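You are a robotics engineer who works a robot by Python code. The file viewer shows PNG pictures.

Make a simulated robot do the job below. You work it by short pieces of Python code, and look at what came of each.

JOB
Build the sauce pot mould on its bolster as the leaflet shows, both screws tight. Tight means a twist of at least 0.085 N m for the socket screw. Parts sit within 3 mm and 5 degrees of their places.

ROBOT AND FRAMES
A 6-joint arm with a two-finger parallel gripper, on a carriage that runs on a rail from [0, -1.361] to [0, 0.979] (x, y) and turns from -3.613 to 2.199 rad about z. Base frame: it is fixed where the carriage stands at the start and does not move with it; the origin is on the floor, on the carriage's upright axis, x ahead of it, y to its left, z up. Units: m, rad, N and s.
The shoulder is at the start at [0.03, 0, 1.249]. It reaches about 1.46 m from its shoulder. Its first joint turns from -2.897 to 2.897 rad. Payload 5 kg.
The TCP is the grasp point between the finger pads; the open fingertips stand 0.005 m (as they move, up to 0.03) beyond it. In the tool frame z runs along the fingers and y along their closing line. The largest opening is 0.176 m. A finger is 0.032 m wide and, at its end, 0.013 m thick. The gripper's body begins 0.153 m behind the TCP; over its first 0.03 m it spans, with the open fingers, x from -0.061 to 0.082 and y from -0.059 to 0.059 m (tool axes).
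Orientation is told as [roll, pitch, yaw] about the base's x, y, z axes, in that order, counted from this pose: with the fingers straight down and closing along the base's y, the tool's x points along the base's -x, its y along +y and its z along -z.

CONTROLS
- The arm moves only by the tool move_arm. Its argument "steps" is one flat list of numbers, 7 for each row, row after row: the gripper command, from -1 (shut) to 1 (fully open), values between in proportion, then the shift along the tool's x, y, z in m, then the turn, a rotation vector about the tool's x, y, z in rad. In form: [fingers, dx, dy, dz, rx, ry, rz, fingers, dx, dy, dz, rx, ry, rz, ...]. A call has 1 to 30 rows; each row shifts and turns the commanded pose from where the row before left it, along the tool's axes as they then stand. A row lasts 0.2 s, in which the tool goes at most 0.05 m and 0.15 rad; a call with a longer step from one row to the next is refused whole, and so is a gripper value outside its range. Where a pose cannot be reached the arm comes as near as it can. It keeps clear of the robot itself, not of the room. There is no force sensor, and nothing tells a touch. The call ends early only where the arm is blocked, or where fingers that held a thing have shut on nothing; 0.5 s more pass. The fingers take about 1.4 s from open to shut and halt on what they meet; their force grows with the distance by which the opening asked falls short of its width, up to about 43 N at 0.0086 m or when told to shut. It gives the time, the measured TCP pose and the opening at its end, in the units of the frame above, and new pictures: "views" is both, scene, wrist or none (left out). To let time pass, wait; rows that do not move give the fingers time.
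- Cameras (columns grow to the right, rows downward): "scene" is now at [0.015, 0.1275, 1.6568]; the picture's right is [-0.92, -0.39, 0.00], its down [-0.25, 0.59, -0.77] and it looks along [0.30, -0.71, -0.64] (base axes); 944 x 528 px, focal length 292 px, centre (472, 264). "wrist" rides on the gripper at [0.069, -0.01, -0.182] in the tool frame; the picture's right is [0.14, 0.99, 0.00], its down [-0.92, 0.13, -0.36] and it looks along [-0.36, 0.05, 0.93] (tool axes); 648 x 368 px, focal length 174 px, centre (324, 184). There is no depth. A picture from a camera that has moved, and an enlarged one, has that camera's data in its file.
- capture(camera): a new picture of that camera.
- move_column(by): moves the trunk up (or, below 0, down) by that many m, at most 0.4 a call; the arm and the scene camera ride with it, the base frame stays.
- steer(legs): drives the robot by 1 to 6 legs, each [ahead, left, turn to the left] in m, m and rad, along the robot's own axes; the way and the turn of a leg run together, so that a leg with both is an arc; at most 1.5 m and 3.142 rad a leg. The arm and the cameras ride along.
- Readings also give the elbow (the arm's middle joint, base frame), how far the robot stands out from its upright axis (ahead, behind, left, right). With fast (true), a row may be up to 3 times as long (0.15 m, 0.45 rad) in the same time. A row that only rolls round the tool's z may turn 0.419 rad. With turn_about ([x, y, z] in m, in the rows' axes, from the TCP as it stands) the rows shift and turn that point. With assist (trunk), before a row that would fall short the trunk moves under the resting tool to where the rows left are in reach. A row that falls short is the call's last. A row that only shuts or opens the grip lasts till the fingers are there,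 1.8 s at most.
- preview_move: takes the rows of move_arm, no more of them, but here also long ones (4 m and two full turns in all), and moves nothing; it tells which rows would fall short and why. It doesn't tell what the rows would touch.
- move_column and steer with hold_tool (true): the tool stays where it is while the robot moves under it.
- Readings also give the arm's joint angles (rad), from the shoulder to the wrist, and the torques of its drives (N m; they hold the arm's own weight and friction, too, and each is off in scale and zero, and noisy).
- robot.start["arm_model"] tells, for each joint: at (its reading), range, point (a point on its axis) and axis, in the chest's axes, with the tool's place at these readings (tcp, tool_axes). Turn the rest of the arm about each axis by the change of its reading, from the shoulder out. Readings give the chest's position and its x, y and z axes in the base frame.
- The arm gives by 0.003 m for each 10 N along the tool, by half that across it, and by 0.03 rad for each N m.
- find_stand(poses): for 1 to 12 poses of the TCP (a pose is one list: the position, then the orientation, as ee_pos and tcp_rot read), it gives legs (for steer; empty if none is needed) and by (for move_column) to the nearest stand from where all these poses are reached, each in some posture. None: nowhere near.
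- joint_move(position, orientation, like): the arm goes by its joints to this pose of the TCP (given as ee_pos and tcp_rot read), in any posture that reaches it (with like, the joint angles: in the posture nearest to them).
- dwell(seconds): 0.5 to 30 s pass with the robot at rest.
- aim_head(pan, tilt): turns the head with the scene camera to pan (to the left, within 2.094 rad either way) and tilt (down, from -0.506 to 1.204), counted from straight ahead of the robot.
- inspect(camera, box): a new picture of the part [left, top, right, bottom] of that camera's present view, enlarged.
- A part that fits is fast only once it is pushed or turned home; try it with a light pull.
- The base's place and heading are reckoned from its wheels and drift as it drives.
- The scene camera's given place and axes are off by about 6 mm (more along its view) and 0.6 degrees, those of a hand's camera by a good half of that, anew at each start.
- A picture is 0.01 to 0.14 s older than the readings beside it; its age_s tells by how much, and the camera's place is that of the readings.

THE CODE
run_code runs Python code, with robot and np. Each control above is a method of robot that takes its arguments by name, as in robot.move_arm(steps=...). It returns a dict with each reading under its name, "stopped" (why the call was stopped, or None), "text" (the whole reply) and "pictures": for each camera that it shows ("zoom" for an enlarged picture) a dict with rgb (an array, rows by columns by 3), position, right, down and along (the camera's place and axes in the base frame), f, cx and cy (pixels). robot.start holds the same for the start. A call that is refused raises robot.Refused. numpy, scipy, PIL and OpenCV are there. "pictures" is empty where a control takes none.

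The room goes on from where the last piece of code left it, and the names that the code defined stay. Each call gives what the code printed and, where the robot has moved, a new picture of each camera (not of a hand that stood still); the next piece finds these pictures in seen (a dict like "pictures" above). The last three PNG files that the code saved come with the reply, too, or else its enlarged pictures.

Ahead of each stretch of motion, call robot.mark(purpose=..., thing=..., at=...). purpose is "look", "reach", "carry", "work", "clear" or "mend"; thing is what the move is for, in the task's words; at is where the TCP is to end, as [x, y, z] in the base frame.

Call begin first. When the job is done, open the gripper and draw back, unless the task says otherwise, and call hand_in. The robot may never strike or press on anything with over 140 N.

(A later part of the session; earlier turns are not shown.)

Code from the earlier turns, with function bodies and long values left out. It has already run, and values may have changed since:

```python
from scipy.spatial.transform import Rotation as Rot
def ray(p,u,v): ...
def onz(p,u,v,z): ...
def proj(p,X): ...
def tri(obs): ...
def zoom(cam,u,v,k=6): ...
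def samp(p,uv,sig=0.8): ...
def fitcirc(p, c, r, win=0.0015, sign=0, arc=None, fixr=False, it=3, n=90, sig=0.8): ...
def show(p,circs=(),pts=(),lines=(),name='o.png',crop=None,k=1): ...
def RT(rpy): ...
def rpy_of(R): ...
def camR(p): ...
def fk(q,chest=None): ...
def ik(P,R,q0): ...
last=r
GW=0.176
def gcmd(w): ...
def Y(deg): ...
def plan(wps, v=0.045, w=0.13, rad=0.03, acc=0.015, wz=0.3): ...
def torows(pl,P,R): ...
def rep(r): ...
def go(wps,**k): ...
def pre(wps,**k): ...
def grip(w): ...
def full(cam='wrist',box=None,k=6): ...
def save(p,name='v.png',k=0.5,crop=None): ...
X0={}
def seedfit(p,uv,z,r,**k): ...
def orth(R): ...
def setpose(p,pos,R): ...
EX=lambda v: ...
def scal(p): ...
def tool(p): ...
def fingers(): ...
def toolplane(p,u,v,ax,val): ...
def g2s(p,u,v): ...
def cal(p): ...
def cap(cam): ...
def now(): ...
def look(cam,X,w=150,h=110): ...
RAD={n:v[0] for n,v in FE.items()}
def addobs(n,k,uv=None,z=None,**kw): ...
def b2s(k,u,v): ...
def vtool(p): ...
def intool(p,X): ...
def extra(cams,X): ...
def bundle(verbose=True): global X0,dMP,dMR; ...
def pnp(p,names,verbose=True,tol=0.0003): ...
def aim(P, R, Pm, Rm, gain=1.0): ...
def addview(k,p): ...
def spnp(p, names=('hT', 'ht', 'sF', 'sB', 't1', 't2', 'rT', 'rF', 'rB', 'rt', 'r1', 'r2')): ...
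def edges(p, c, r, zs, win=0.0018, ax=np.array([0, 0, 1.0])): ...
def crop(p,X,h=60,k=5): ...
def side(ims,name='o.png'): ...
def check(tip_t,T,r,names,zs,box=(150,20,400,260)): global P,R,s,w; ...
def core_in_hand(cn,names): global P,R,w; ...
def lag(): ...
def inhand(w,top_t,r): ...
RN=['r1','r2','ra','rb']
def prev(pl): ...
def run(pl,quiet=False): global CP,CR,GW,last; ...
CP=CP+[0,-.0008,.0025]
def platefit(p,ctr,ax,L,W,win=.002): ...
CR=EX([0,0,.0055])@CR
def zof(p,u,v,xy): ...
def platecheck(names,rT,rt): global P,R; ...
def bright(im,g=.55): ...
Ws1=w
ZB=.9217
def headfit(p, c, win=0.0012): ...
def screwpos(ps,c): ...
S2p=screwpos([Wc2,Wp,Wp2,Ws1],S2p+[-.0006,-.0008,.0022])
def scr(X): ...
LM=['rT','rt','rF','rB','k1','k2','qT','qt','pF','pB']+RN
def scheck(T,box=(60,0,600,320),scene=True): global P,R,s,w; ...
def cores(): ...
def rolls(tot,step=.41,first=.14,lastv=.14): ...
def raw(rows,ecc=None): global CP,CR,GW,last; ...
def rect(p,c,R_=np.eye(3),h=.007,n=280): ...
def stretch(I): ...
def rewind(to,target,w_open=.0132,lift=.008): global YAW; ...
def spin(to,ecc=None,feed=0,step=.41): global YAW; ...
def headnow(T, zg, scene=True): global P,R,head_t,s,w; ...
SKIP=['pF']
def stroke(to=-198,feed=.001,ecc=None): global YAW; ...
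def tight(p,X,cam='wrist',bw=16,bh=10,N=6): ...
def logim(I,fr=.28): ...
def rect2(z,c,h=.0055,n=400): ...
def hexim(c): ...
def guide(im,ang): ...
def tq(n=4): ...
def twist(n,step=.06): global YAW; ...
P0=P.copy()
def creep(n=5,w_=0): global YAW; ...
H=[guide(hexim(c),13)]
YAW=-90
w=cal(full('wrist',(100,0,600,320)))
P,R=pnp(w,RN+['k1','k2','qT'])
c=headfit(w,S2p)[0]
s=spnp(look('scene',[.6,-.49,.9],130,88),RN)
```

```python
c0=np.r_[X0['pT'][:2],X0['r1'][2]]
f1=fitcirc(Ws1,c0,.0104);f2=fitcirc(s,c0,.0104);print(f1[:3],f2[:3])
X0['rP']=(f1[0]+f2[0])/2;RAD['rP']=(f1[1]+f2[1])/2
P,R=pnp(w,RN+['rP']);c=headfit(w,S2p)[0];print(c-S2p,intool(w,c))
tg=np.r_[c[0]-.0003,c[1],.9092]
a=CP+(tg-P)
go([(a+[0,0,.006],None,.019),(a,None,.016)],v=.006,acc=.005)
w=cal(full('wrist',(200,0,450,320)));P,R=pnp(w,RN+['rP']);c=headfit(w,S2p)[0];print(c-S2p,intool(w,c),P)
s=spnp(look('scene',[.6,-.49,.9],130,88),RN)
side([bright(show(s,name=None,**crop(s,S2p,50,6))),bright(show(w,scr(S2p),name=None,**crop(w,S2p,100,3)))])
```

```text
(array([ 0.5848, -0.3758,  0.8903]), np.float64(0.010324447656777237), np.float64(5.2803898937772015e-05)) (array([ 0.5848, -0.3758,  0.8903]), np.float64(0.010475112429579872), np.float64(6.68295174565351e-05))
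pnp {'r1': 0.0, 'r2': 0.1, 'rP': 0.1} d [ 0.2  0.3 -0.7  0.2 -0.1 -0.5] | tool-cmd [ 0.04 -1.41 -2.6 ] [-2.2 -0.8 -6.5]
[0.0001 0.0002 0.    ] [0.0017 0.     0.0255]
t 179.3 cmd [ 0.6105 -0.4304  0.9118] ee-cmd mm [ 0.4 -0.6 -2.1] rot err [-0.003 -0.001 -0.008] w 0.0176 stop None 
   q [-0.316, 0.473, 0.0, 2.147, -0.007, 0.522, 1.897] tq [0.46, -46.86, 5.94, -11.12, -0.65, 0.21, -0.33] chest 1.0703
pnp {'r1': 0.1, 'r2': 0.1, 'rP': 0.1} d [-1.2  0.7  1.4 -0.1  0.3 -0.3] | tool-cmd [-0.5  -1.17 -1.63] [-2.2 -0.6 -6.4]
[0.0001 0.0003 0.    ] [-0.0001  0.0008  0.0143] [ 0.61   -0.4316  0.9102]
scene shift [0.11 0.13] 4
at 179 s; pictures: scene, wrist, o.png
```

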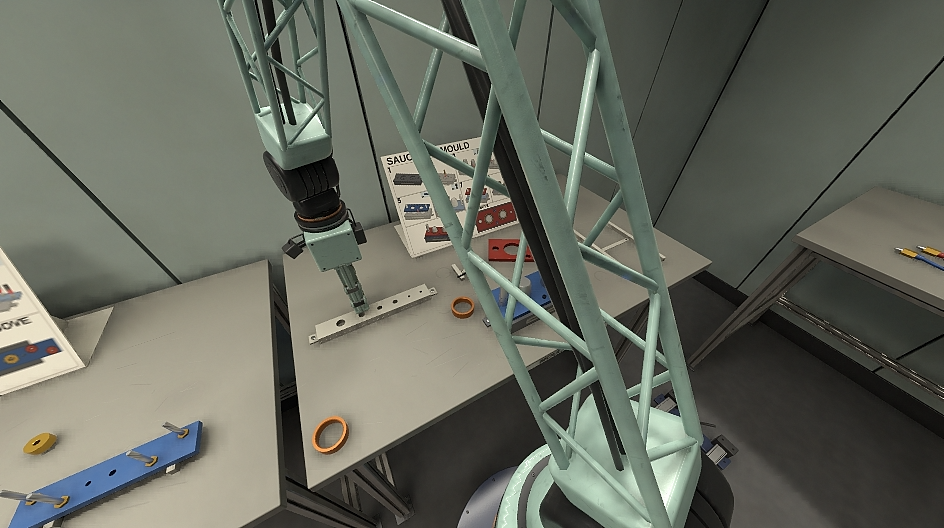

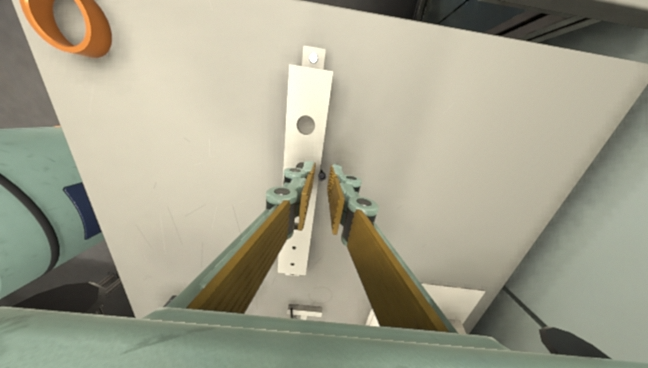

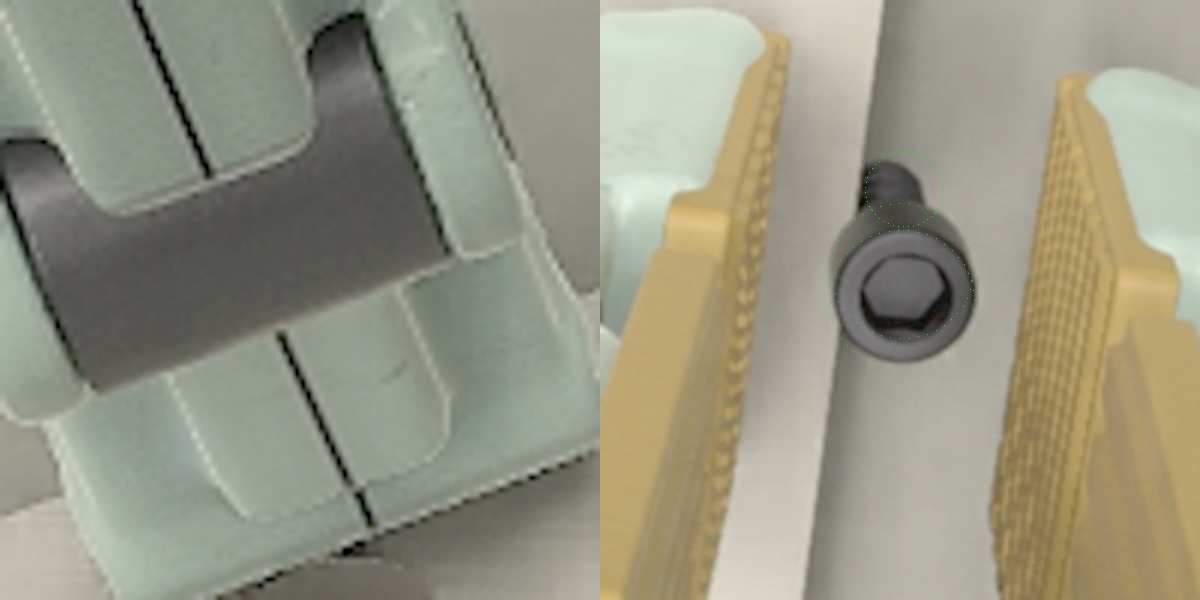

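```python
a=CP+[.0002,0,-.0012]
run([(a,CR,.016),(a,CR,0)])
w=cal(full('wrist',(200,0,450,320)));P,R=pnp(w,RN+['rP']);c,rr,e,_=headfit(w,S2p);head_t=intool(w,c);print(c-S2p,head_t,rr)
def scrt(P,R,ht): return [(P+R@(ht+[0,0,dz]),r_) for dz,r_ in [(0,.0049),(.0059,.0049),(.0218,.0029)]]
bright(show(w,scrt(P,R,head_t),name=None,**crop(w,S2p,75,4))).save('o.png')
```

```text
t 180.1 cmd [ 0.6107 -0.4304  0.9106] ee-cmd mm [-1.  -0.5 -2. ] rot err [-0.003 -0.002 -0.008] w 0.01 stop None 
   q [-0.316, 0.475, 0.0, 2.149, -0.009, 0.518, 1.897] tq [-0.57, -44.83, 5.21, -9.44, -0.75, 0.17, -0.06] chest 1.0703
pnp {'r1': 0.1, 'r2': 0.0, 'rP': 0.0} d [-1.6 -1.   0.9 -0.3  0.3 -0.1] | tool-cmd [-0.48 -1.13 -1.24] [-1.1 -1.5 -6.6]
[-0.0005 -0.0002  0.    ] [-0.0006 -0.      0.0135] 0.004586042177940458
at 180 s; pictures: scene, wrist, o.png
```

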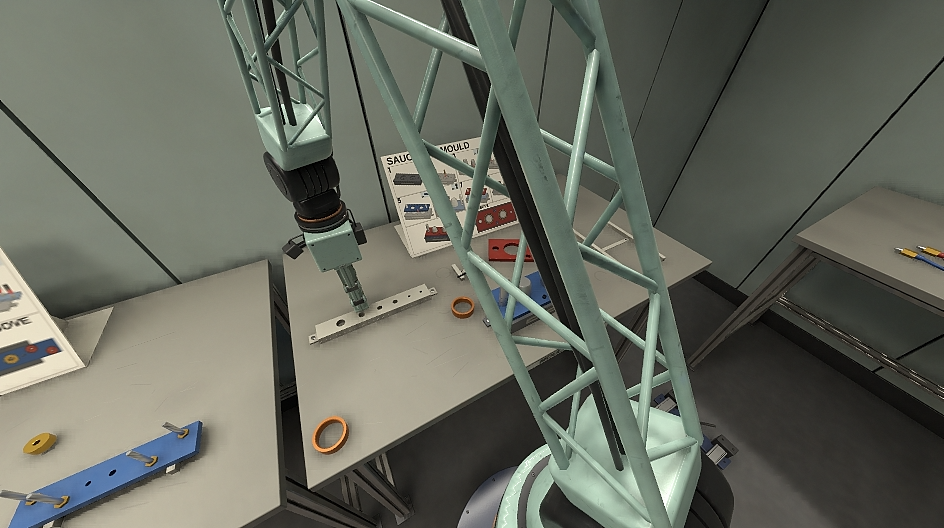

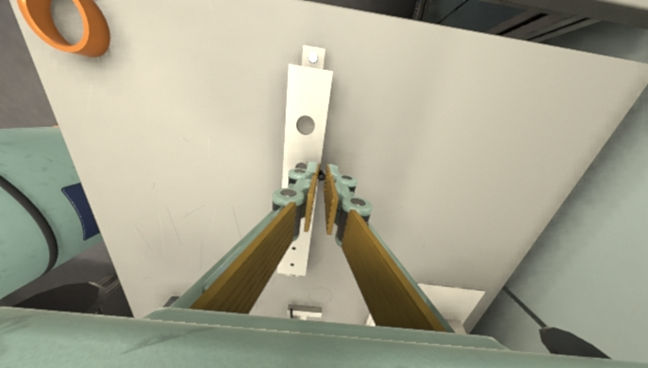

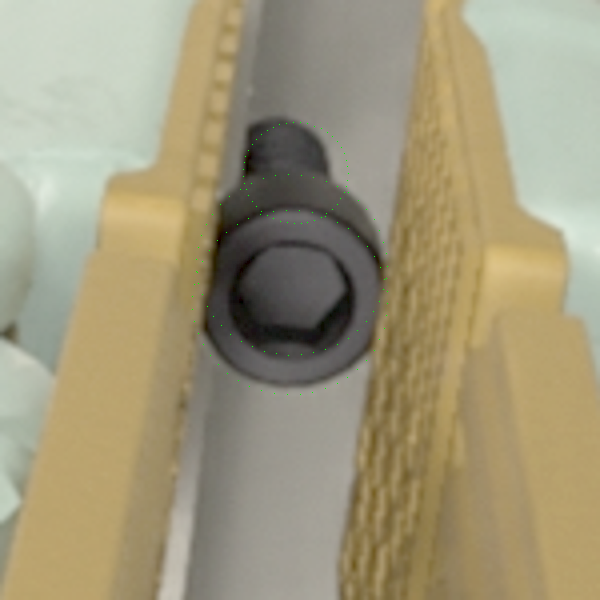

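```python
T=X0['pB'];AX=X0['sB'].copy();SKIP=['pF','pB']
robot.mark(purpose='carry',thing='second socket screw',at=[T[0],T[1],0.945])
stip_t=head_t+[.0003,-.0008,.022]
a=T+[0,0,.003]-Y(48)@stip_t-np.array([-.0006,-.0009,-.0018])
go([((CP[0],CP[1],.93),),((CP[0],CP[1],.98),Y(-80)),((a[0],a[1],1.02),Y(40)),((a[0],a[1],.985),Y(48)),(a,)],rad=.02,w=.145);YAW=48
LM=[n for n in LM if n!='pF']
scheck(T)
side([bright(show(w,scrt(P,R,head_t)+[(T,.00345)],name=None,**crop(w,T,75,4))),bright(show(s,scrt(P,R,head_t)+[(T,.00345)],name=None,**crop(s,T+[0,0,.01],50,6)))])
```

```text
t 184.8 cmd [ 0.458  -0.8296  0.9621] ee-cmd mm [-0.9  0.4 -0.6] rot err [-0.001  0.001 -0.006] w 0.0095 stop None 
   q [0.456, 0.264, 0.0, 2.379, -0.003, 0.501, -1.288] tq [0.82, -31.53, 4.97, -10.35, -0.76, 0.08, -0.05] chest 1.0703
pnp {'rT': 0.2, 'rt': 0.6, 'rF': 0.2, 'rB': 0.3, 'k1': 0.7, 'k2': 0.6, 'qT': 0.3, 'qt': 1.0, 'r1': 0.0, 'r2': 0.1, 'rb': 0.1} d [ 0.3 -0.1 -1.7  1.5 -1.   1.3] | tool-cmd [-1.42 -0.1  -0.74] [-0.2  3.4 -6.8]
head in tool [-0.6495 -0.0843 13.4769] head-T [-1.1889  1.5055 26.06  ] tip-T [-0.9413  0.783   4.059 ]
scene shift [ 0.26 -0.84] 4
at 185 s; pictures: scene, wrist, o.png
```

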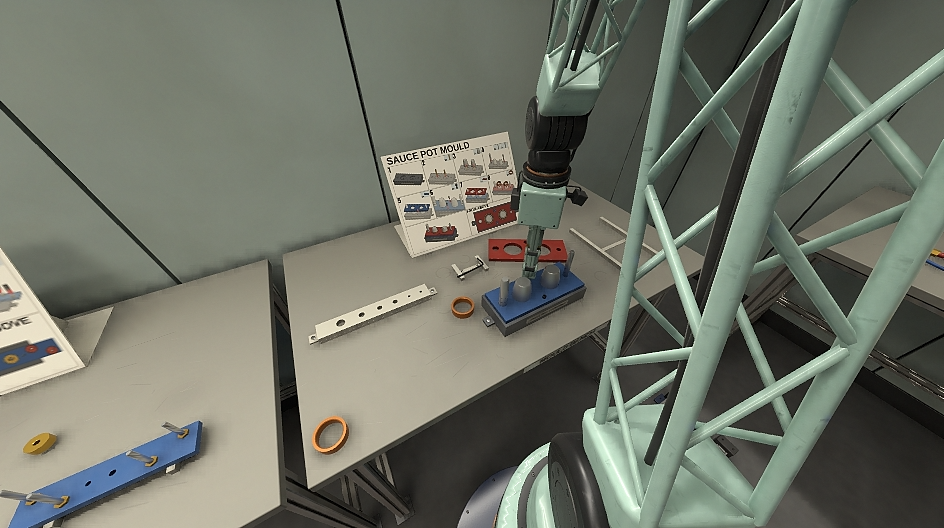

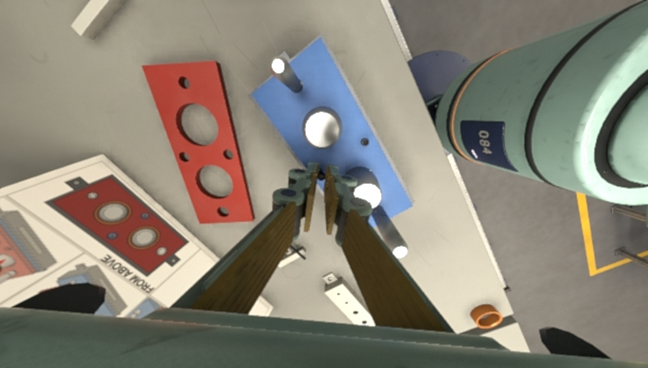

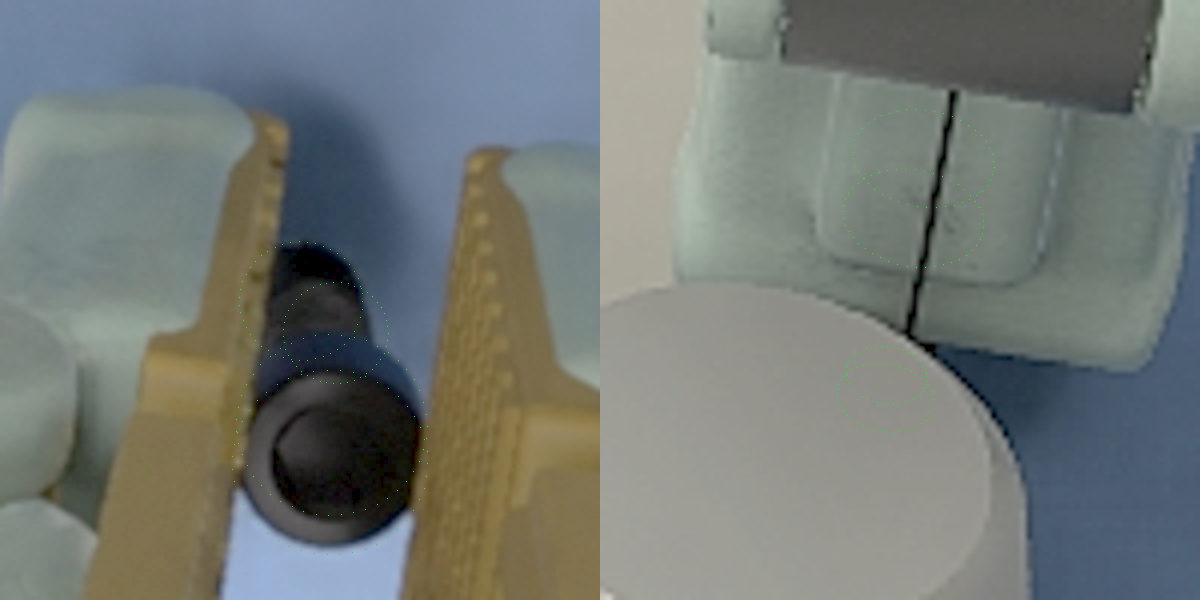

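```python
def tshow(X,circs,name='o.png',g=.5):
    z=tight(w,X);z['rgb']=(255*(np.clip(z['rgb']/90.,0,1))**g).astype(np.uint8);u,v=proj(z,X)
    return show(z,circs,name=name,crop=(int(u-130),int(v-130),int(u+130),int(v+170)),k=3)
tshow(T,scrt(P,R,head_t)[:1]+[(P+R@stip_t,.0029),(T,.00345)])
H=[hexim(P+R@head_t)];side(H,'g.png')
```

```text
at 185 s; pictures: o.png, g.png
```

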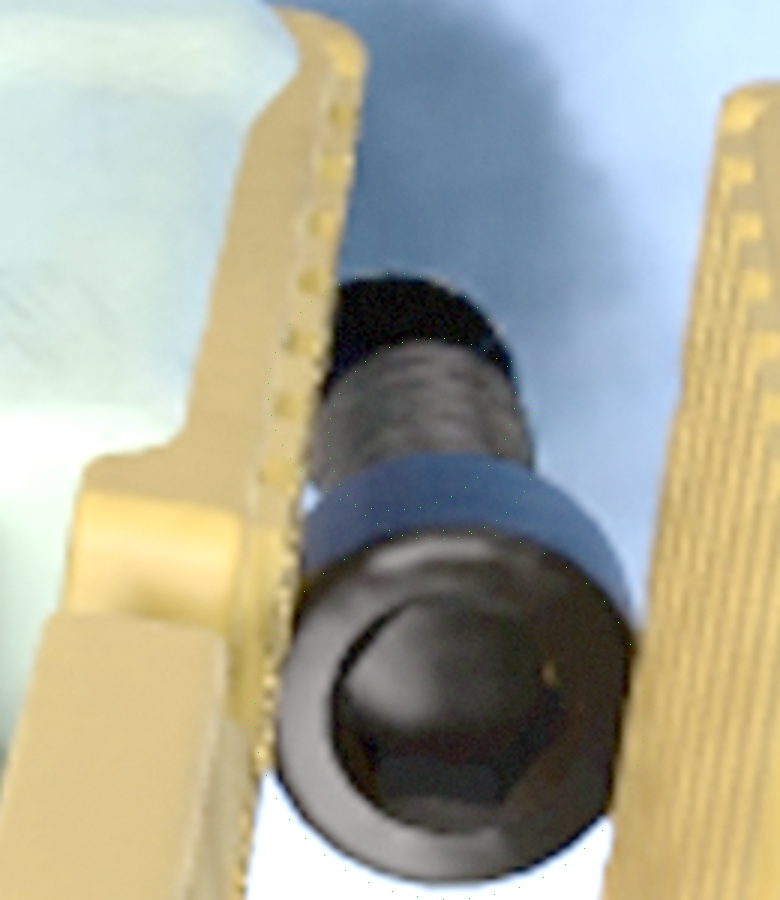

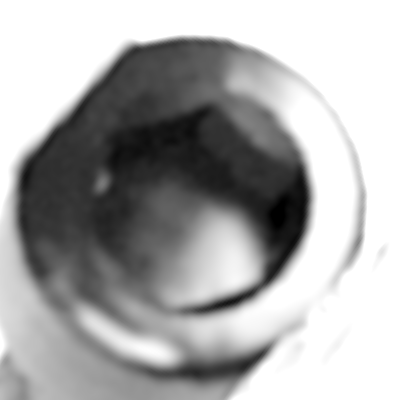

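```python
head_t[0]=-.0004
dt=T-(P+R@stip_t);dh=AX-(P+R@head_t);print(dt,dh)
c0=CP.copy()
pl=[(c0+np.r_[(dt*(1-f_)+dh*f_)[:2],-dz],CR,0) for dz,f_ in [(.002,0),(.004,0),(.008,.1),(.012,.35),(.0155,.6),(.018,.8)]]
run(pl);print(lag())
scheck(AX+[0,0,.0115],scene=False)
tshow(T,scrt(P,R,head_t)[:1]+[(T,.00345)])
```

```text
[ 0.0009 -0.0008 -0.0041] [ 0.0017 -0.0013 -0.0377]
t 186.2 cmd [ 0.4596 -0.8308  0.9441] ee-cmd mm [-1.2 -1.4  1.8] rot err [-0.001  0.001 -0.006] w 0.0095 stop None 
   q [0.457, 0.293, 0.0, 2.389, -0.003, 0.463, -1.288] tq [-0.17, -32.08, 5.3, -9.44, -0.68, 0.01, -0.06] chest 1.0704
0.0017069355407889342
pnp {'rT': 0.2, 'rt': 0.6, 'rF': 0.2, 'rB': 0.3, 'k1': 0.3, 'k2': 0.6, 'qT': 0.6, 'qt': 0.9, 'r1': 0.1, 'r2': 0.1} d [-0.9 -0.6 -0.6  1.1 -0.9 -0.3] | tool-cmd [-1.35 -0.19  1.06] [ 0.9  3.8 -7.5]
head in tool [-0.6676  0.0048 13.4766] head-T [ 0.0779  0.2424 10.0004] tip-T [  0.3691  -0.5295 -12.002 ]
at 186 s; pictures: scene, wrist, o.png
```

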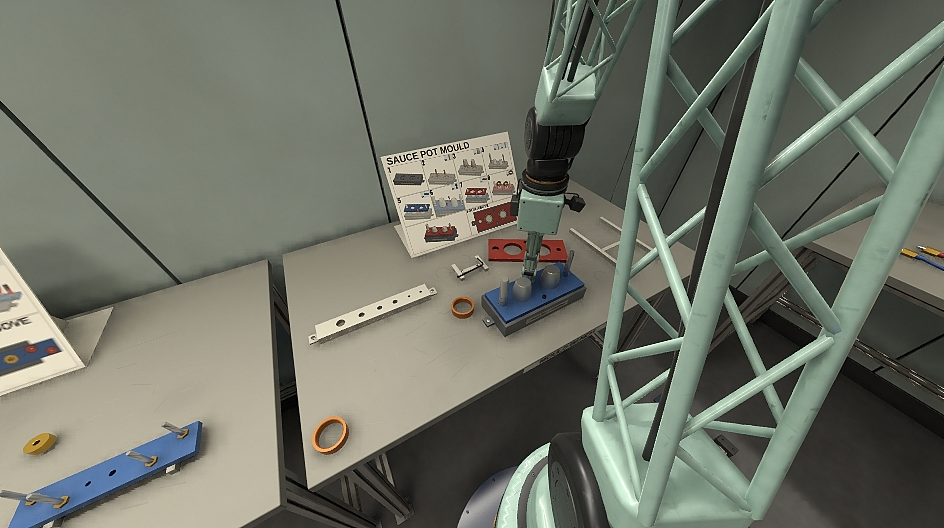

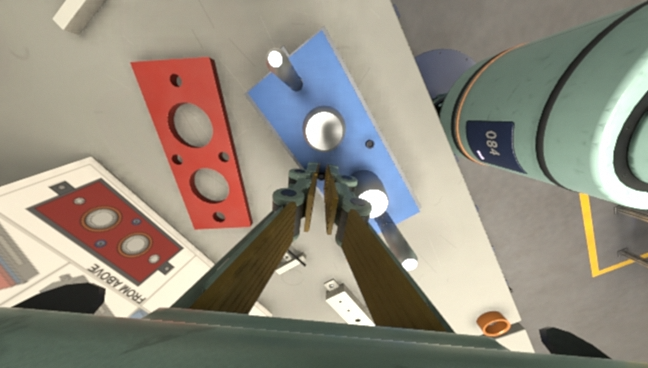

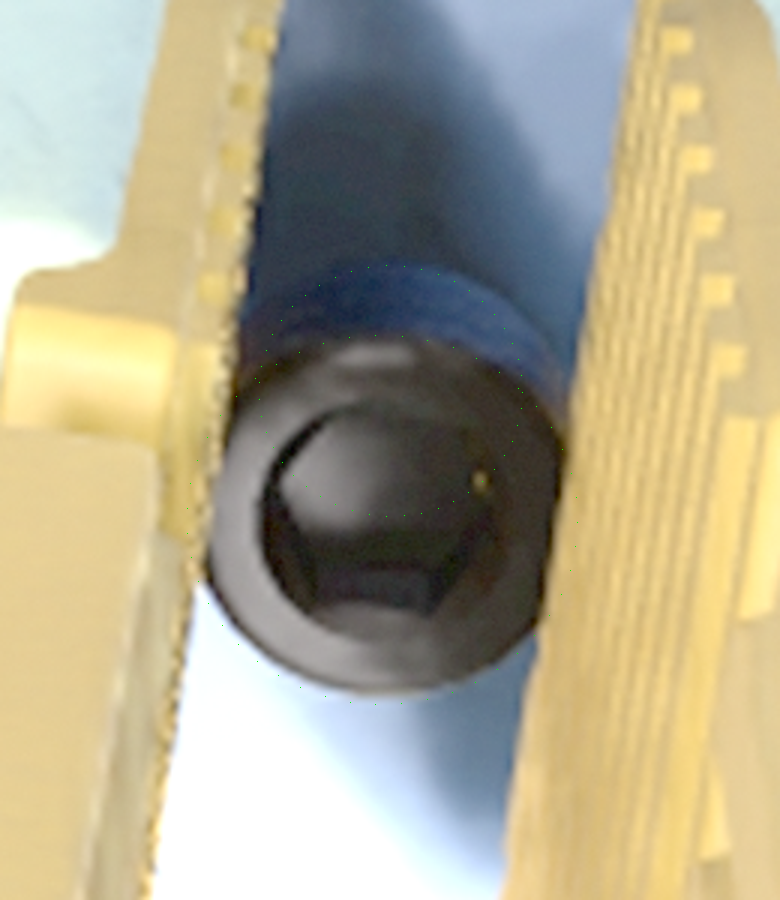

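```python
robot.mark(purpose='work',thing='second socket screw',at=[AX[0],AX[1],0.941])
spin(-180,ecc=(-.0005,0))
w=cal(full('wrist',(60,0,600,320)));P,R=pnp(w,[n for n in LM if n not in SKIP]);print('rim by hand',((P+R@head_t)[2]-ZB)*1e3)
ang=20-228
rewind(140,[.45995,-.8303,.9434])
c=headnow(AX,.009,scene=False);side([guide(hexim(c),ang)],'g.png')
```

```text
t 189.4 cmd [ 0.4604 -0.8304  0.9441] ee-cmd mm [-0.6 -0.7 -0.9] rot err [-0.002  0.002 -0.006] w 0.0095 stop None 
   q [0.456, 0.293, 0.0, 2.389, -0.005, 0.459, 2.695] tq [-0.54, -32.27, 4.81, -9.52, -1.3, 0.3, 0.13] chest 1.0703
pnp {'rt': 0.3, 'rF': 0.1, 'rB': 0.1, 'qT': 0.7, 'qt': 0.6, 'r1': 0.2, 'r2': 0.3} d [-1.5  2.9  0.8 -6.1 -0.2  8.6] | tool-cmd [-1.71 -0.21  0.36] [-6.3  0.5  0.8]
rim by hand 9.27672421486092
t 194.2 cmd [ 0.46   -0.8303  0.9434] ee-cmd mm [-1.3  0.   0.2] rot err [ 0.     0.004 -0.001] w 0.0137 stop None 
   q [0.456, 0.295, 0.0, 2.391, -0.003, 0.457, -2.897] tq [0.82, -32.7, 5.27, -10.79, -0.65, 0.27, -0.15] chest 1.0703
pnp {'rT': 0.2, 'rt': 0.4, 'rF': 0.3, 'k1': 0.6, 'qt': 0.6, 'r1': 0.0, 'r2': 0.1, 'ra': 0.0, 'rb': 0.1} d [ 0.3  0.7  0.7 -0.9 -0.7  0.6] | tool-cmd [-1.49 -0.2  -0.15] [-3.5  1.  -0.8]
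wrist: head-axis [-0.15 -0.04  0.  ] r4.87 e0.02 axis in tool [ 0.22  0.08 12.55] head in tool [ 0.13  0.2  12.55]
at 194 s; pictures: scene, wrist, o.png, g.png
```

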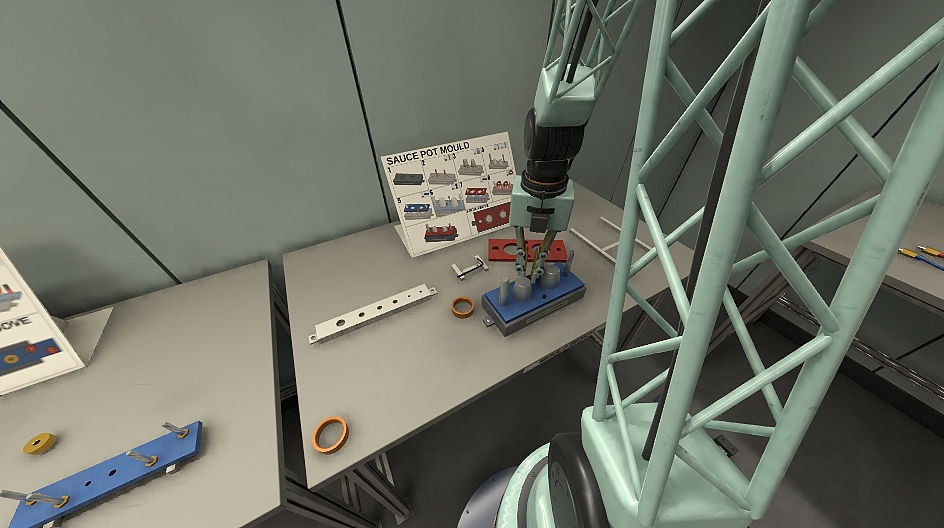

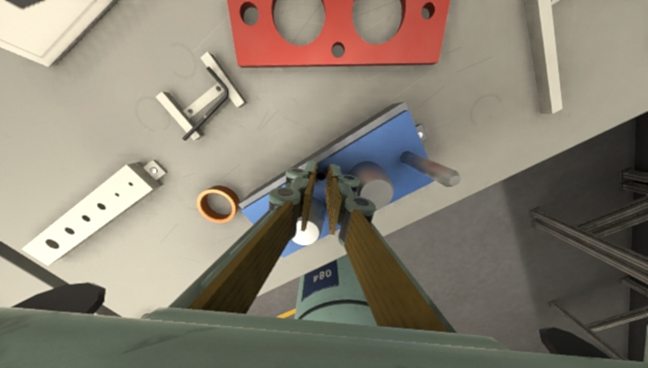

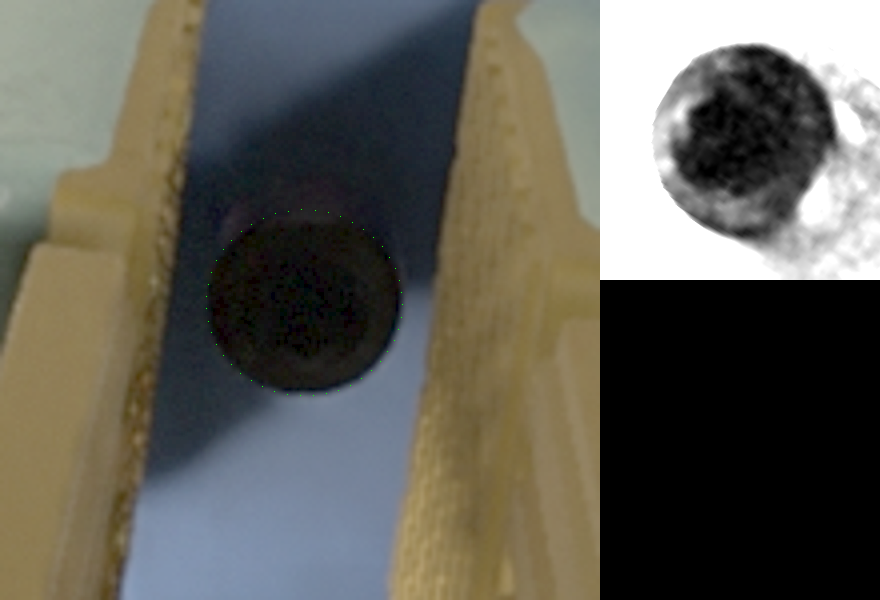

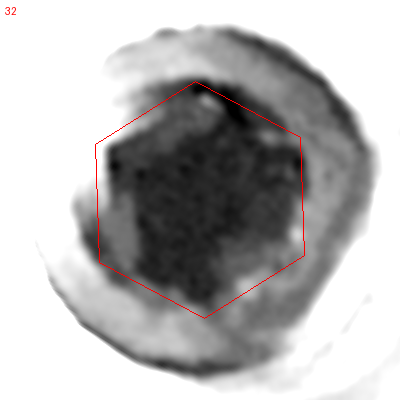

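```python
def creep(n=5,st=.008):
    global YAW
    v=[];lagv=[]
    import io,contextlib
    for i in range(n):
        with contextlib.redirect_stdout(io.StringIO()): raw([[0,0,0,0,0,0,st/2]]*2)
        YAW-=np.degrees(st);v.append(last['joint torques'][6]);lagv.append(Rot.from_matrix(RT(last['tcp_rot'])@CR.T).as_rotvec()[2]*1e3)
    print('tq',v,'mean',np.mean(v[3:]).round(3));print('lag',np.round(lagv,1),np.mean(lagv[3:]).round(1));return v
stroke(to=-172,feed=.0008);ang-=312
vb=creep(16);ang-=np.degrees(.128)
w=cal(full('wrist',(60,0,600,320)));P,R=pnp(w,[n for n in LM if n not in SKIP]);print('rim by hand',((P+R@head_t)[2]-ZB)*1e3)
rewind(140,[.46,-.8304,.9424])
c=headnow(AX,.0082,scene=False);side([guide(hexim(c),ang)],'g.png')
```

```text
t 198.9 cmd [ 0.46   -0.8303  0.9426] ee-cmd mm [-2.1 -1.   0.7] rot err [ 0.001  0.004 -0.005] w 0.0087 stop None 
   q [0.457, 0.297, 0.0, 2.391, -0.003, 0.459, 2.55] tq [-0.47, -32.88, 3.77, -10.74, -0.79, -0.03, -0.16] chest 1.0703
tq [-0.23, -0.15, -0.26, -0.23, -0.21, -0.22, -0.2, -0.14, -0.09, -0.1, -0.19, -0.1, -0.25, -0.19, -0.26, -0.14] mean -0.178
lag [-2. -4. -8. -8. -7. -9. -1. -1. -2. -3. -2. -3. -4. -5. -7. -6.] -4.5
pnp {'rt': 0.4, 'rF': 0.1, 'rB': 0.1, 'qT': 0.6, 'qt': 0.6, 'r1': 0.3, 'r2': 0.2} d [-1.5  2.1  2.  -1.2 -1.3  7.6] | tool-cmd [-1.84 -0.41  0.31] [-3.1 -0.6 -0.5]
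rim by hand 8.661092136831861
t 212.5 cmd [ 0.46   -0.8304  0.9424] ee-cmd mm [-2.4  0.9  0.2] rot err [-0.004  0.002 -0.   ] w 0.0138 stop None 
   q [0.454, 0.295, 0.0, 2.396, -0.01, 0.45, -2.89] tq [-0.46, -32.26, 6.3, -12.49, -0.58, -0.22, 0.06] chest 1.0703
pnp {'rT': 0.4, 'rt': 0.3, 'rF': 0.2, 'k1': 0.7, 'qt': 0.6, 'r1': 0.0, 'r2': 0.0, 'ra': 0.1, 'rb': 0.0} d [-1.3  0.6  0.4 -1.2  0.3 -5.1] | tool-cmd [-2.76  0.25  0.08] [-7.4 -0.9 -5.9]
wrist: head-axis [-0.12 -0.07  0.  ] r4.89 e0.03 axis in tool [ 1.33 -0.46 12.58] head in tool [ 1.28 -0.33 12.58]
at 213 s; pictures: scene, wrist, o.png, g.png
```

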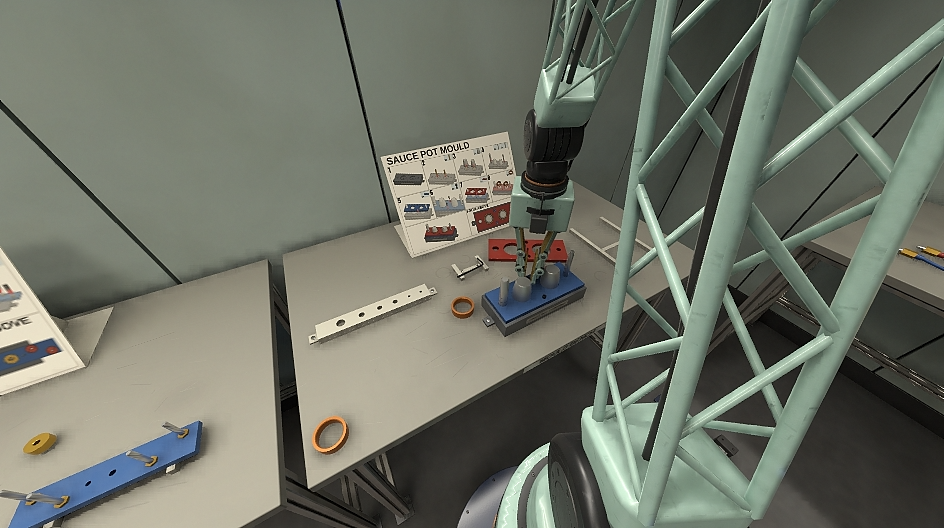

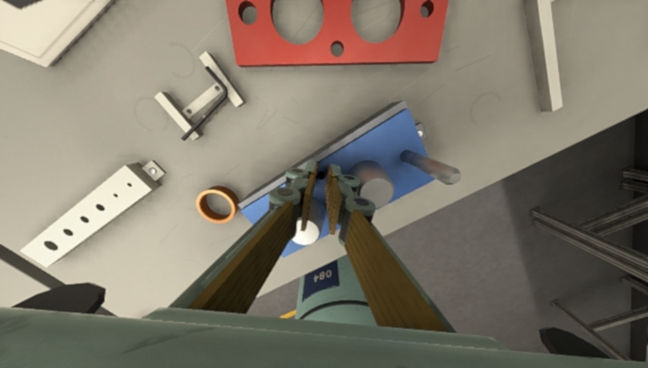

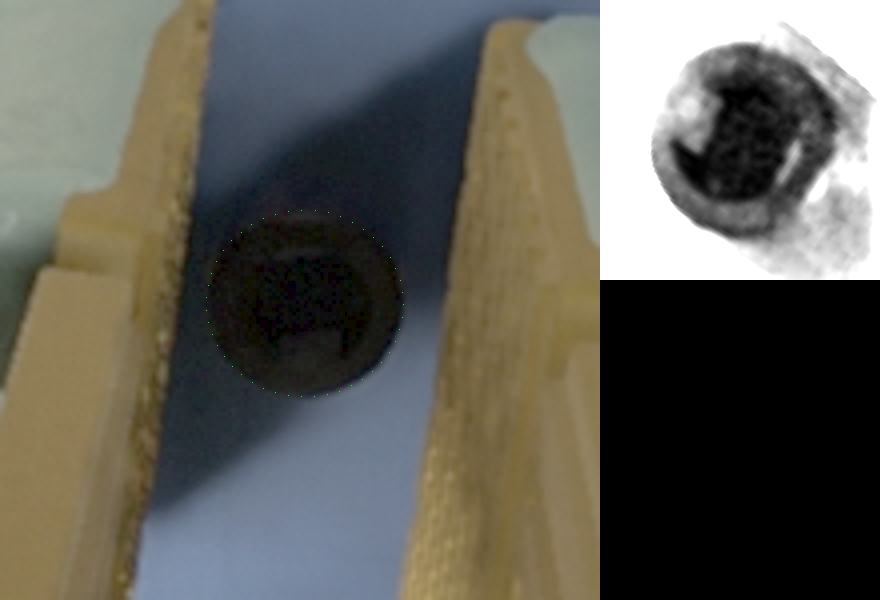

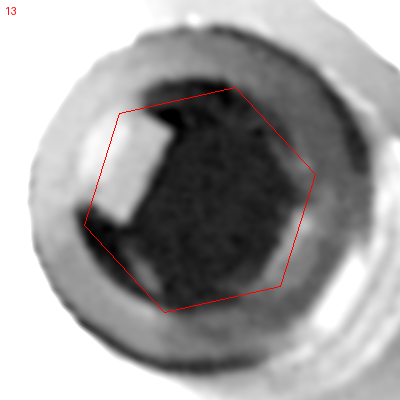

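```python
def centre(c,gain=.7):
    P,R=vtool(w);d=(c-P)[:2]
    if np.linalg.norm(d)>.0006:
        raw([[GW,*(CR.T@np.r_[d*gain,0]),0,0,0]]);return headnow(AX,c[2]-ZB,scene=False)
    return c
c=centre(c)
ang=4
stroke(to=-180,feed=.0009,ecc=(float(np.clip(head_t[0],-.001,.001)),0));ang-=320
w=cal(full('wrist',(60,0,600,320)));P,R=pnp(w,[n for n in LM if n not in SKIP]);print('rim by hand',((P+R@head_t)[2]-ZB)*1e3)
rewind(140,[.4604,-.8305,.9414])
c=headnow(AX,.0074,scene=False);side([guide(hexim(c),ang)],'g.png')
```

```text
t 212.9 cmd [ 0.4608 -0.8309  0.9424] ee-cmd mm [-1.8  0.1  0.5] rot err [-0.004 -0.    -0.001] w 0.0138 stop None 
   q [0.454, 0.297, 0.0, 2.393, -0.01, 0.452, -2.889] tq [-0.86, -32.95, 5.55, -10.6, -0.7, 0.05, -0.09] chest 1.0703
pnp {'rT': 0.2, 'rt': 0.3, 'rF': 0.2, 'k1': 0.6, 'qt': 0.7, 'r1': 0.0, 'r2': 0.1, 'ra': 0.0, 'rb': 0.0} d [-1.7  1.4  0.2 -1.9 -1.4  0.1] | tool-cmd [-2.78  0.69  0.22] [-7.7 -0.9 -3. ]
wrist: head-axis [-0.06 -0.07  0.  ] r4.90 e0.03 axis in tool [ 0.68  0.04 12.72] head in tool [ 0.67  0.13 12.72]
t 218.1 cmd [ 0.4607 -0.8313  0.9415] ee-cmd mm [-2.2  0.1  1. ] rot err [ 0.001  0.002 -0.004] w 0.0084 stop None 
   q [0.457, 0.298, 0.0, 2.391, 0.002, 0.457, 2.684] tq [0.49, -33.67, 5.54, -11.89, -0.69, -1.35, 0.03] chest 1.0703
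pnp {'rt': 0.3, 'rF': 0.1, 'rB': 0.0, 'qT': 0.7, 'qt': 0.9, 'r1': 0.1, 'r2': 0.2} d [-2.1  1.8  0.6 -6.1 -3.2 -2.4] | tool-cmd [-2.63  0.58  0.64] [-3.5 -3.2 -7.6]
rim by hand 7.720759766094543
t 222.9 cmd [ 0.4604 -0.8305  0.9414] ee-cmd mm [-1.7  0.   0. ] rot err [ 0.002 -0.001  0.001] w 0.0137 stop None 
   q [0.457, 0.298, 0.0, 2.395, 0.002, 0.45, -2.906] tq [-0.75, -33.93, 6.64, -10.8, -0.9, 0.31, -0.05] chest 1.0703
pnp {'rT': 0.3, 'rt': 0.4, 'rF': 0.2, 'k1': 0.7, 'qt': 0.6, 'r1': 0.0, 'r2': 0.1, 'ra': 0.1, 'rb': 0.1} d [-0.7  0.5  1.  -1.5  0.3 -1.2] | tool-cmd [-2.1  -0.   -0.07] [-2.2 -1.8 -0.3]
wrist: head-axis [-0.08 -0.07  0.  ] r4.89 e0.04 axis in tool [ 0.33  0.01 12.23] head in tool [ 0.31  0.11 12.23]
at 223 s; pictures: scene, wrist, o.png, g.png
```

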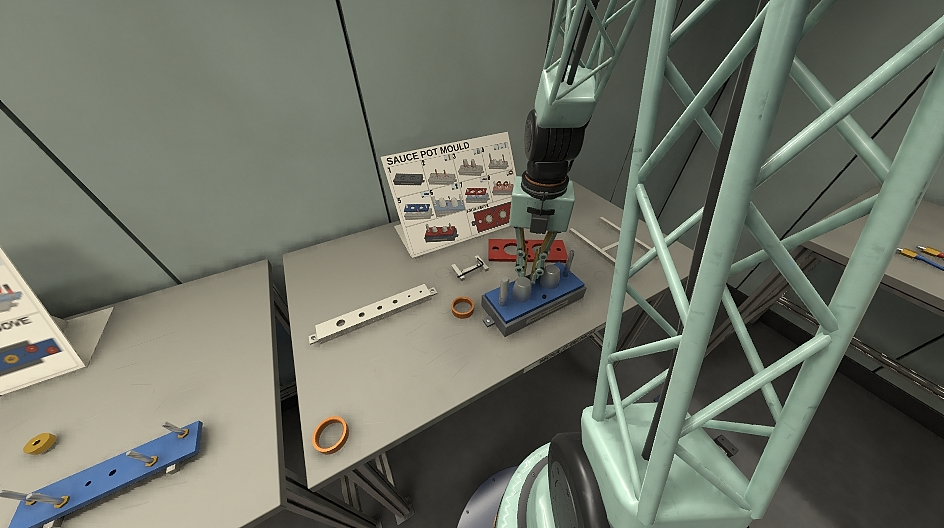

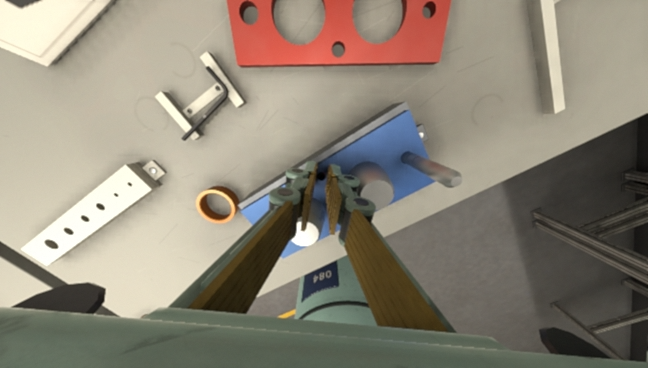

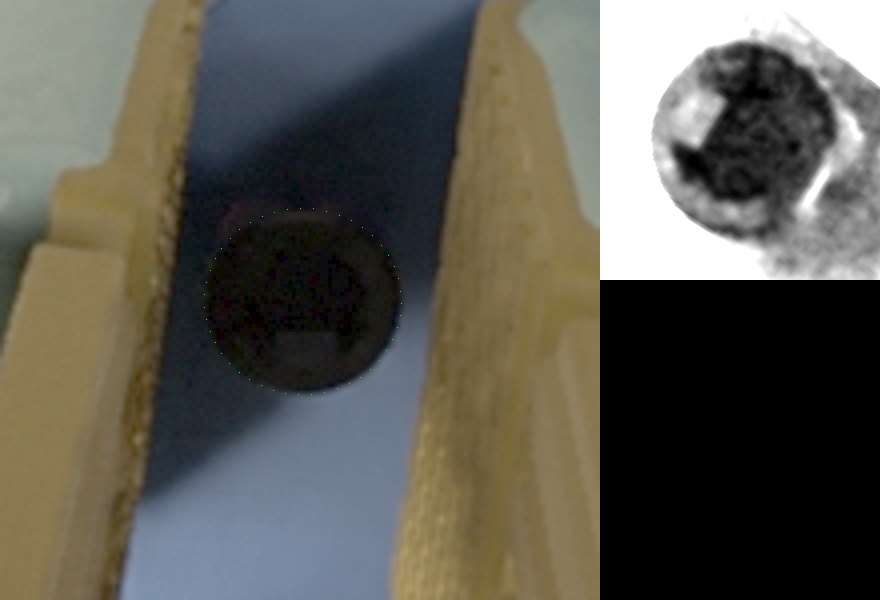

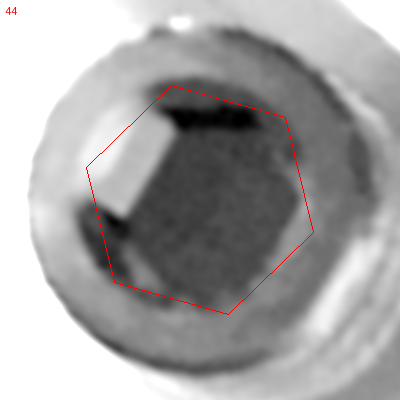

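```python
stroke(to=-180,feed=.0008,ecc=(float(np.clip(head_t[0],-.001,.001)),0))
w=cal(full('wrist',(60,0,600,320)));P,R=pnp(w,[n for n in LM if n not in SKIP]);print('rim by hand',((P+R@head_t)[2]-ZB)*1e3)
rewind(140,[.4606,-.8307,.9405])
c=headnow(AX,.0066,scene=False);side([guide(hexim(c),0)],'g.png')
```

```text
t 227.9 cmd [ 0.4603 -0.8307  0.9406] ee-cmd mm [-2.   0.3  0.4] rot err [-0.007  0.005 -0.005] w 0.0083 stop None 
   q [0.452, 0.3, 0.0, 2.395, -0.021, 0.45, 2.71] tq [2.2, -33.2, 5.53, -10.15, 0.24, 0.05, -0.78] chest 1.0703
pnp {'rt': 0.3, 'rF': 0.0, 'rB': 0.1, 'qT': 0.8, 'qt': 0.6, 'r1': 0.3, 'r2': 0.3} d [-2.8  0.1  0.2  7.1 -1.9  2.5] | tool-cmd [-2.21 -0.02  0.16] [-0.9 -0.1 -2.4]
rim by hand 6.828395544207777
t 233.0 cmd [ 0.4606 -0.8307  0.9405] ee-cmd mm [-1.   0.8  0.1] rot err [-0.001  0.002 -0.003] w 0.0139 stop None 
   q [0.456, 0.3, 0.0, 2.395, -0.005, 0.447, -2.894] tq [0.03, -33.77, 5.29, -11.41, -0.63, 0.22, -0.3] chest 1.0703
pnp {'rT': 0.2, 'rt': 0.5, 'rF': 0.3, 'k1': 0.6, 'qt': 0.6, 'r1': 0.0, 'r2': 0.1, 'ra': 0.0, 'rb': 0.1} d [-0.3  1.   0.6 -1.7 -1.3  3.1] | tool-cmd [-1.79  0.33  0.23] [-5.3 -1.3 -2.4]
wrist: head-axis [-0.09 -0.06  0.  ] r4.86 e0.02 axis in tool [-0.    0.41 12.43] head in tool [-0.03  0.51 12.43]
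at 233 s; pictures: scene, wrist, o.png, g.png
```

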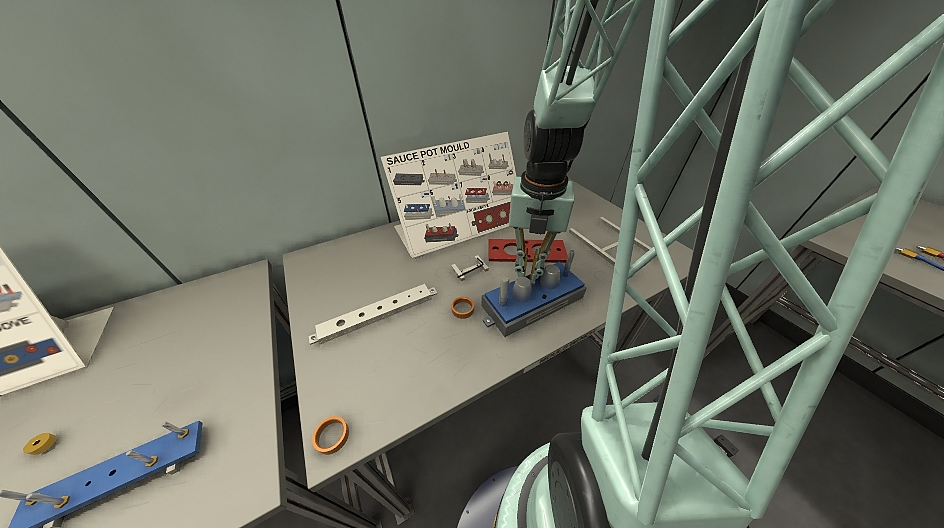

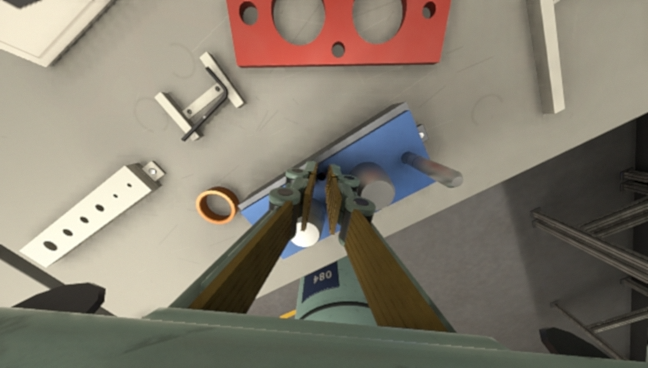

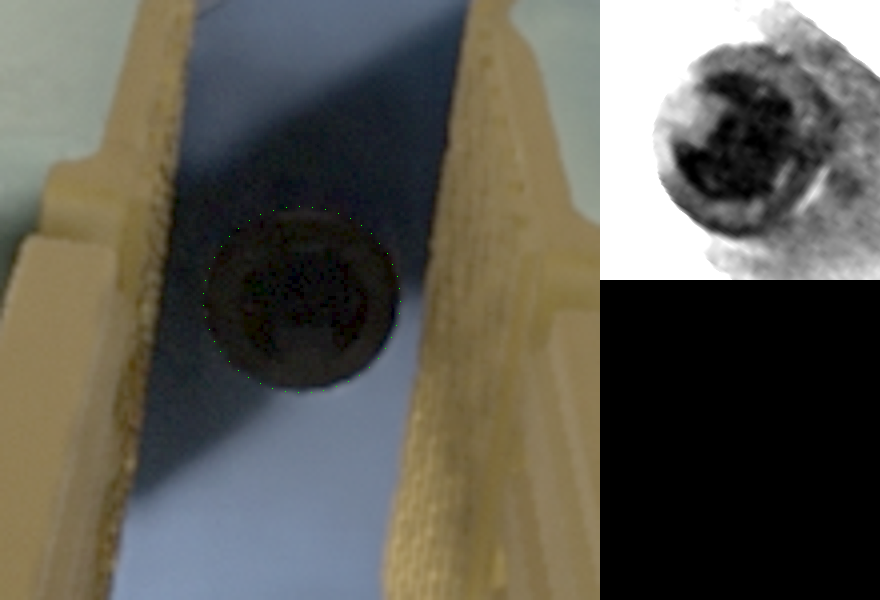

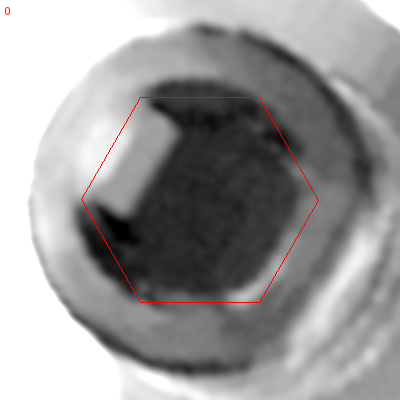

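```python
stroke(to=-20,feed=.0004)
def hx():
    global w,P,R
    w=cal(full('wrist',(60,0,600,320)));P,R=pnp(w,[n for n in LM if n not in SKIP]);return guide(hexim(np.r_[c[:2],ZB+.006]),YAW)
H=[hx()]
w0=last['width']
for i in range(4):
    raw([[0,0,0,0,0,0,x] for x in (.12,.14,.12,.04,.01)]);YAW-=np.degrees(.43);H.append(hx())
    if last['width']>w0+.0004: break
side(H,'g.png');print(YAW)
```

```text
t 236.1 cmd [ 0.4606 -0.8307  0.9401] ee-cmd mm [-2.  -0.4  0.6] rot err [ 0.004  0.003 -0.012] w 0.0093 stop None 
   q [0.459, 0.302, 0.0, 2.393, 0.003, 0.45, -0.105] tq [1.61, -34.06, 5.85, -10.42, -0.68, 0.18, 0.0] chest 1.0703
pnp {'rT': 0.1, 'rt': 0.6, 'k1': 0.7, 'k2': 0.6, 'qT': 0.1, 'qt': 0.9, 'r1': 0.0, 'r2': 0.1, 'ra': 0.1, 'rb': 0.1} d [-2.2 -1.  -0.2  0.9 -3.9  2. ] | tool-cmd [-2.19 -0.19 -0.07] [  5.9   1.2 -10.6]
t 237.4 cmd [ 0.4606 -0.8307  0.9401] ee-cmd mm [-2.  -0.4  0.6] rot err [ 0.003  0.    -0.004] w 0.0093 stop None 
   q [0.459, 0.3, 0.0, 2.395, 0.003, 0.449, 0.319] tq [1.5, -33.87, 4.87, -11.28, -0.73, 0.09, -0.05] chest 1.0703
pnp {'rF': 0.3, 'rB': 0.4, 'k1': 0.8, 'k2': 0.5, 'qT': 0.1, 'qt': 0.7, 'r1': 0.1, 'r2': 0.1, 'rb': 0.1} d [-1.2 -0.6  0.8  1.3 -2.7  3.8] | tool-cmd [-2.19 -0.19 -0.11] [ 5.8 -0.2 -3.6]
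t 238.6 cmd [ 0.4606 -0.8307  0.9401] ee-cmd mm [-2.  -0.4  0.5] rot err [ 0.004  0.003 -0.004] w 0.0093 stop None 
   q [0.459, 0.302, 0.0, 2.393, 0.003, 0.45, 0.75] tq [-0.03, -34.12, 6.08, -13.05, -0.56, -0.86, 0.02] chest 1.0703
pnp {'rT': 0.2, 'rt': 0.5, 'k1': 0.2, 'qT': 0.4, 'r2': 0.2} d [-1.7  0.8  0.6 -0.9 -2.6  4.4] | tool-cmd [-2.19 -0.21 -0.04] [ 5.2 -0.8 -1.2]
t 240.0 cmd [ 0.4606 -0.8307  0.9401] ee-cmd mm [-2.  -0.4  0.5] rot err [ 0.002  0.001 -0.009] w 0.0093 stop None 
   q [0.457, 0.3, 0.0, 2.395, 0.002, 0.447, 1.185] tq [-1.85, -35.94, 6.77, -8.18, -1.78, -0.27, 1.0] chest 1.0703
pnp {'rT': 1.0, 'rF': 0.9, 'rB': 1.4, 'k1': 0.4, 'qT': 0.3, 'qt': 0.3} d [-3.2  1.2  0.8 -5.2 -7.9  3.4] | tool-cmd [-2.23  0.09  0.23] [-3.2 -7.1 -5.3]
t 241.1 cmd [ 0.4606 -0.8307  0.9401] ee-cmd mm [-1.9 -0.3  0.7] rot err [-0.001  0.005  0.   ] w 0.0088 stop None 
   q [0.457, 0.3, 0.0, 2.393, -0.002, 0.45, 1.613] tq [1.55, -35.76, 4.71, -10.86, -0.36, 0.1, -0.74] chest 1.0703
pnp {'rT': 0.2, 'rt': 0.3, 'rF': 0.1, 'rB': 0.3, 'k1': 0.5, 'k2': 0.3, 'qT': 0.2, 'qt': 0.5} d [-3.5 -0.7  1.1  2.6 -3.   6.2] | tool-cmd [-2.21 -0.1  -0.01] [ 4.3 -2.3  5.5]
-118.54874076250161
at 241 s; pictures: scene, wrist, g.png
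```

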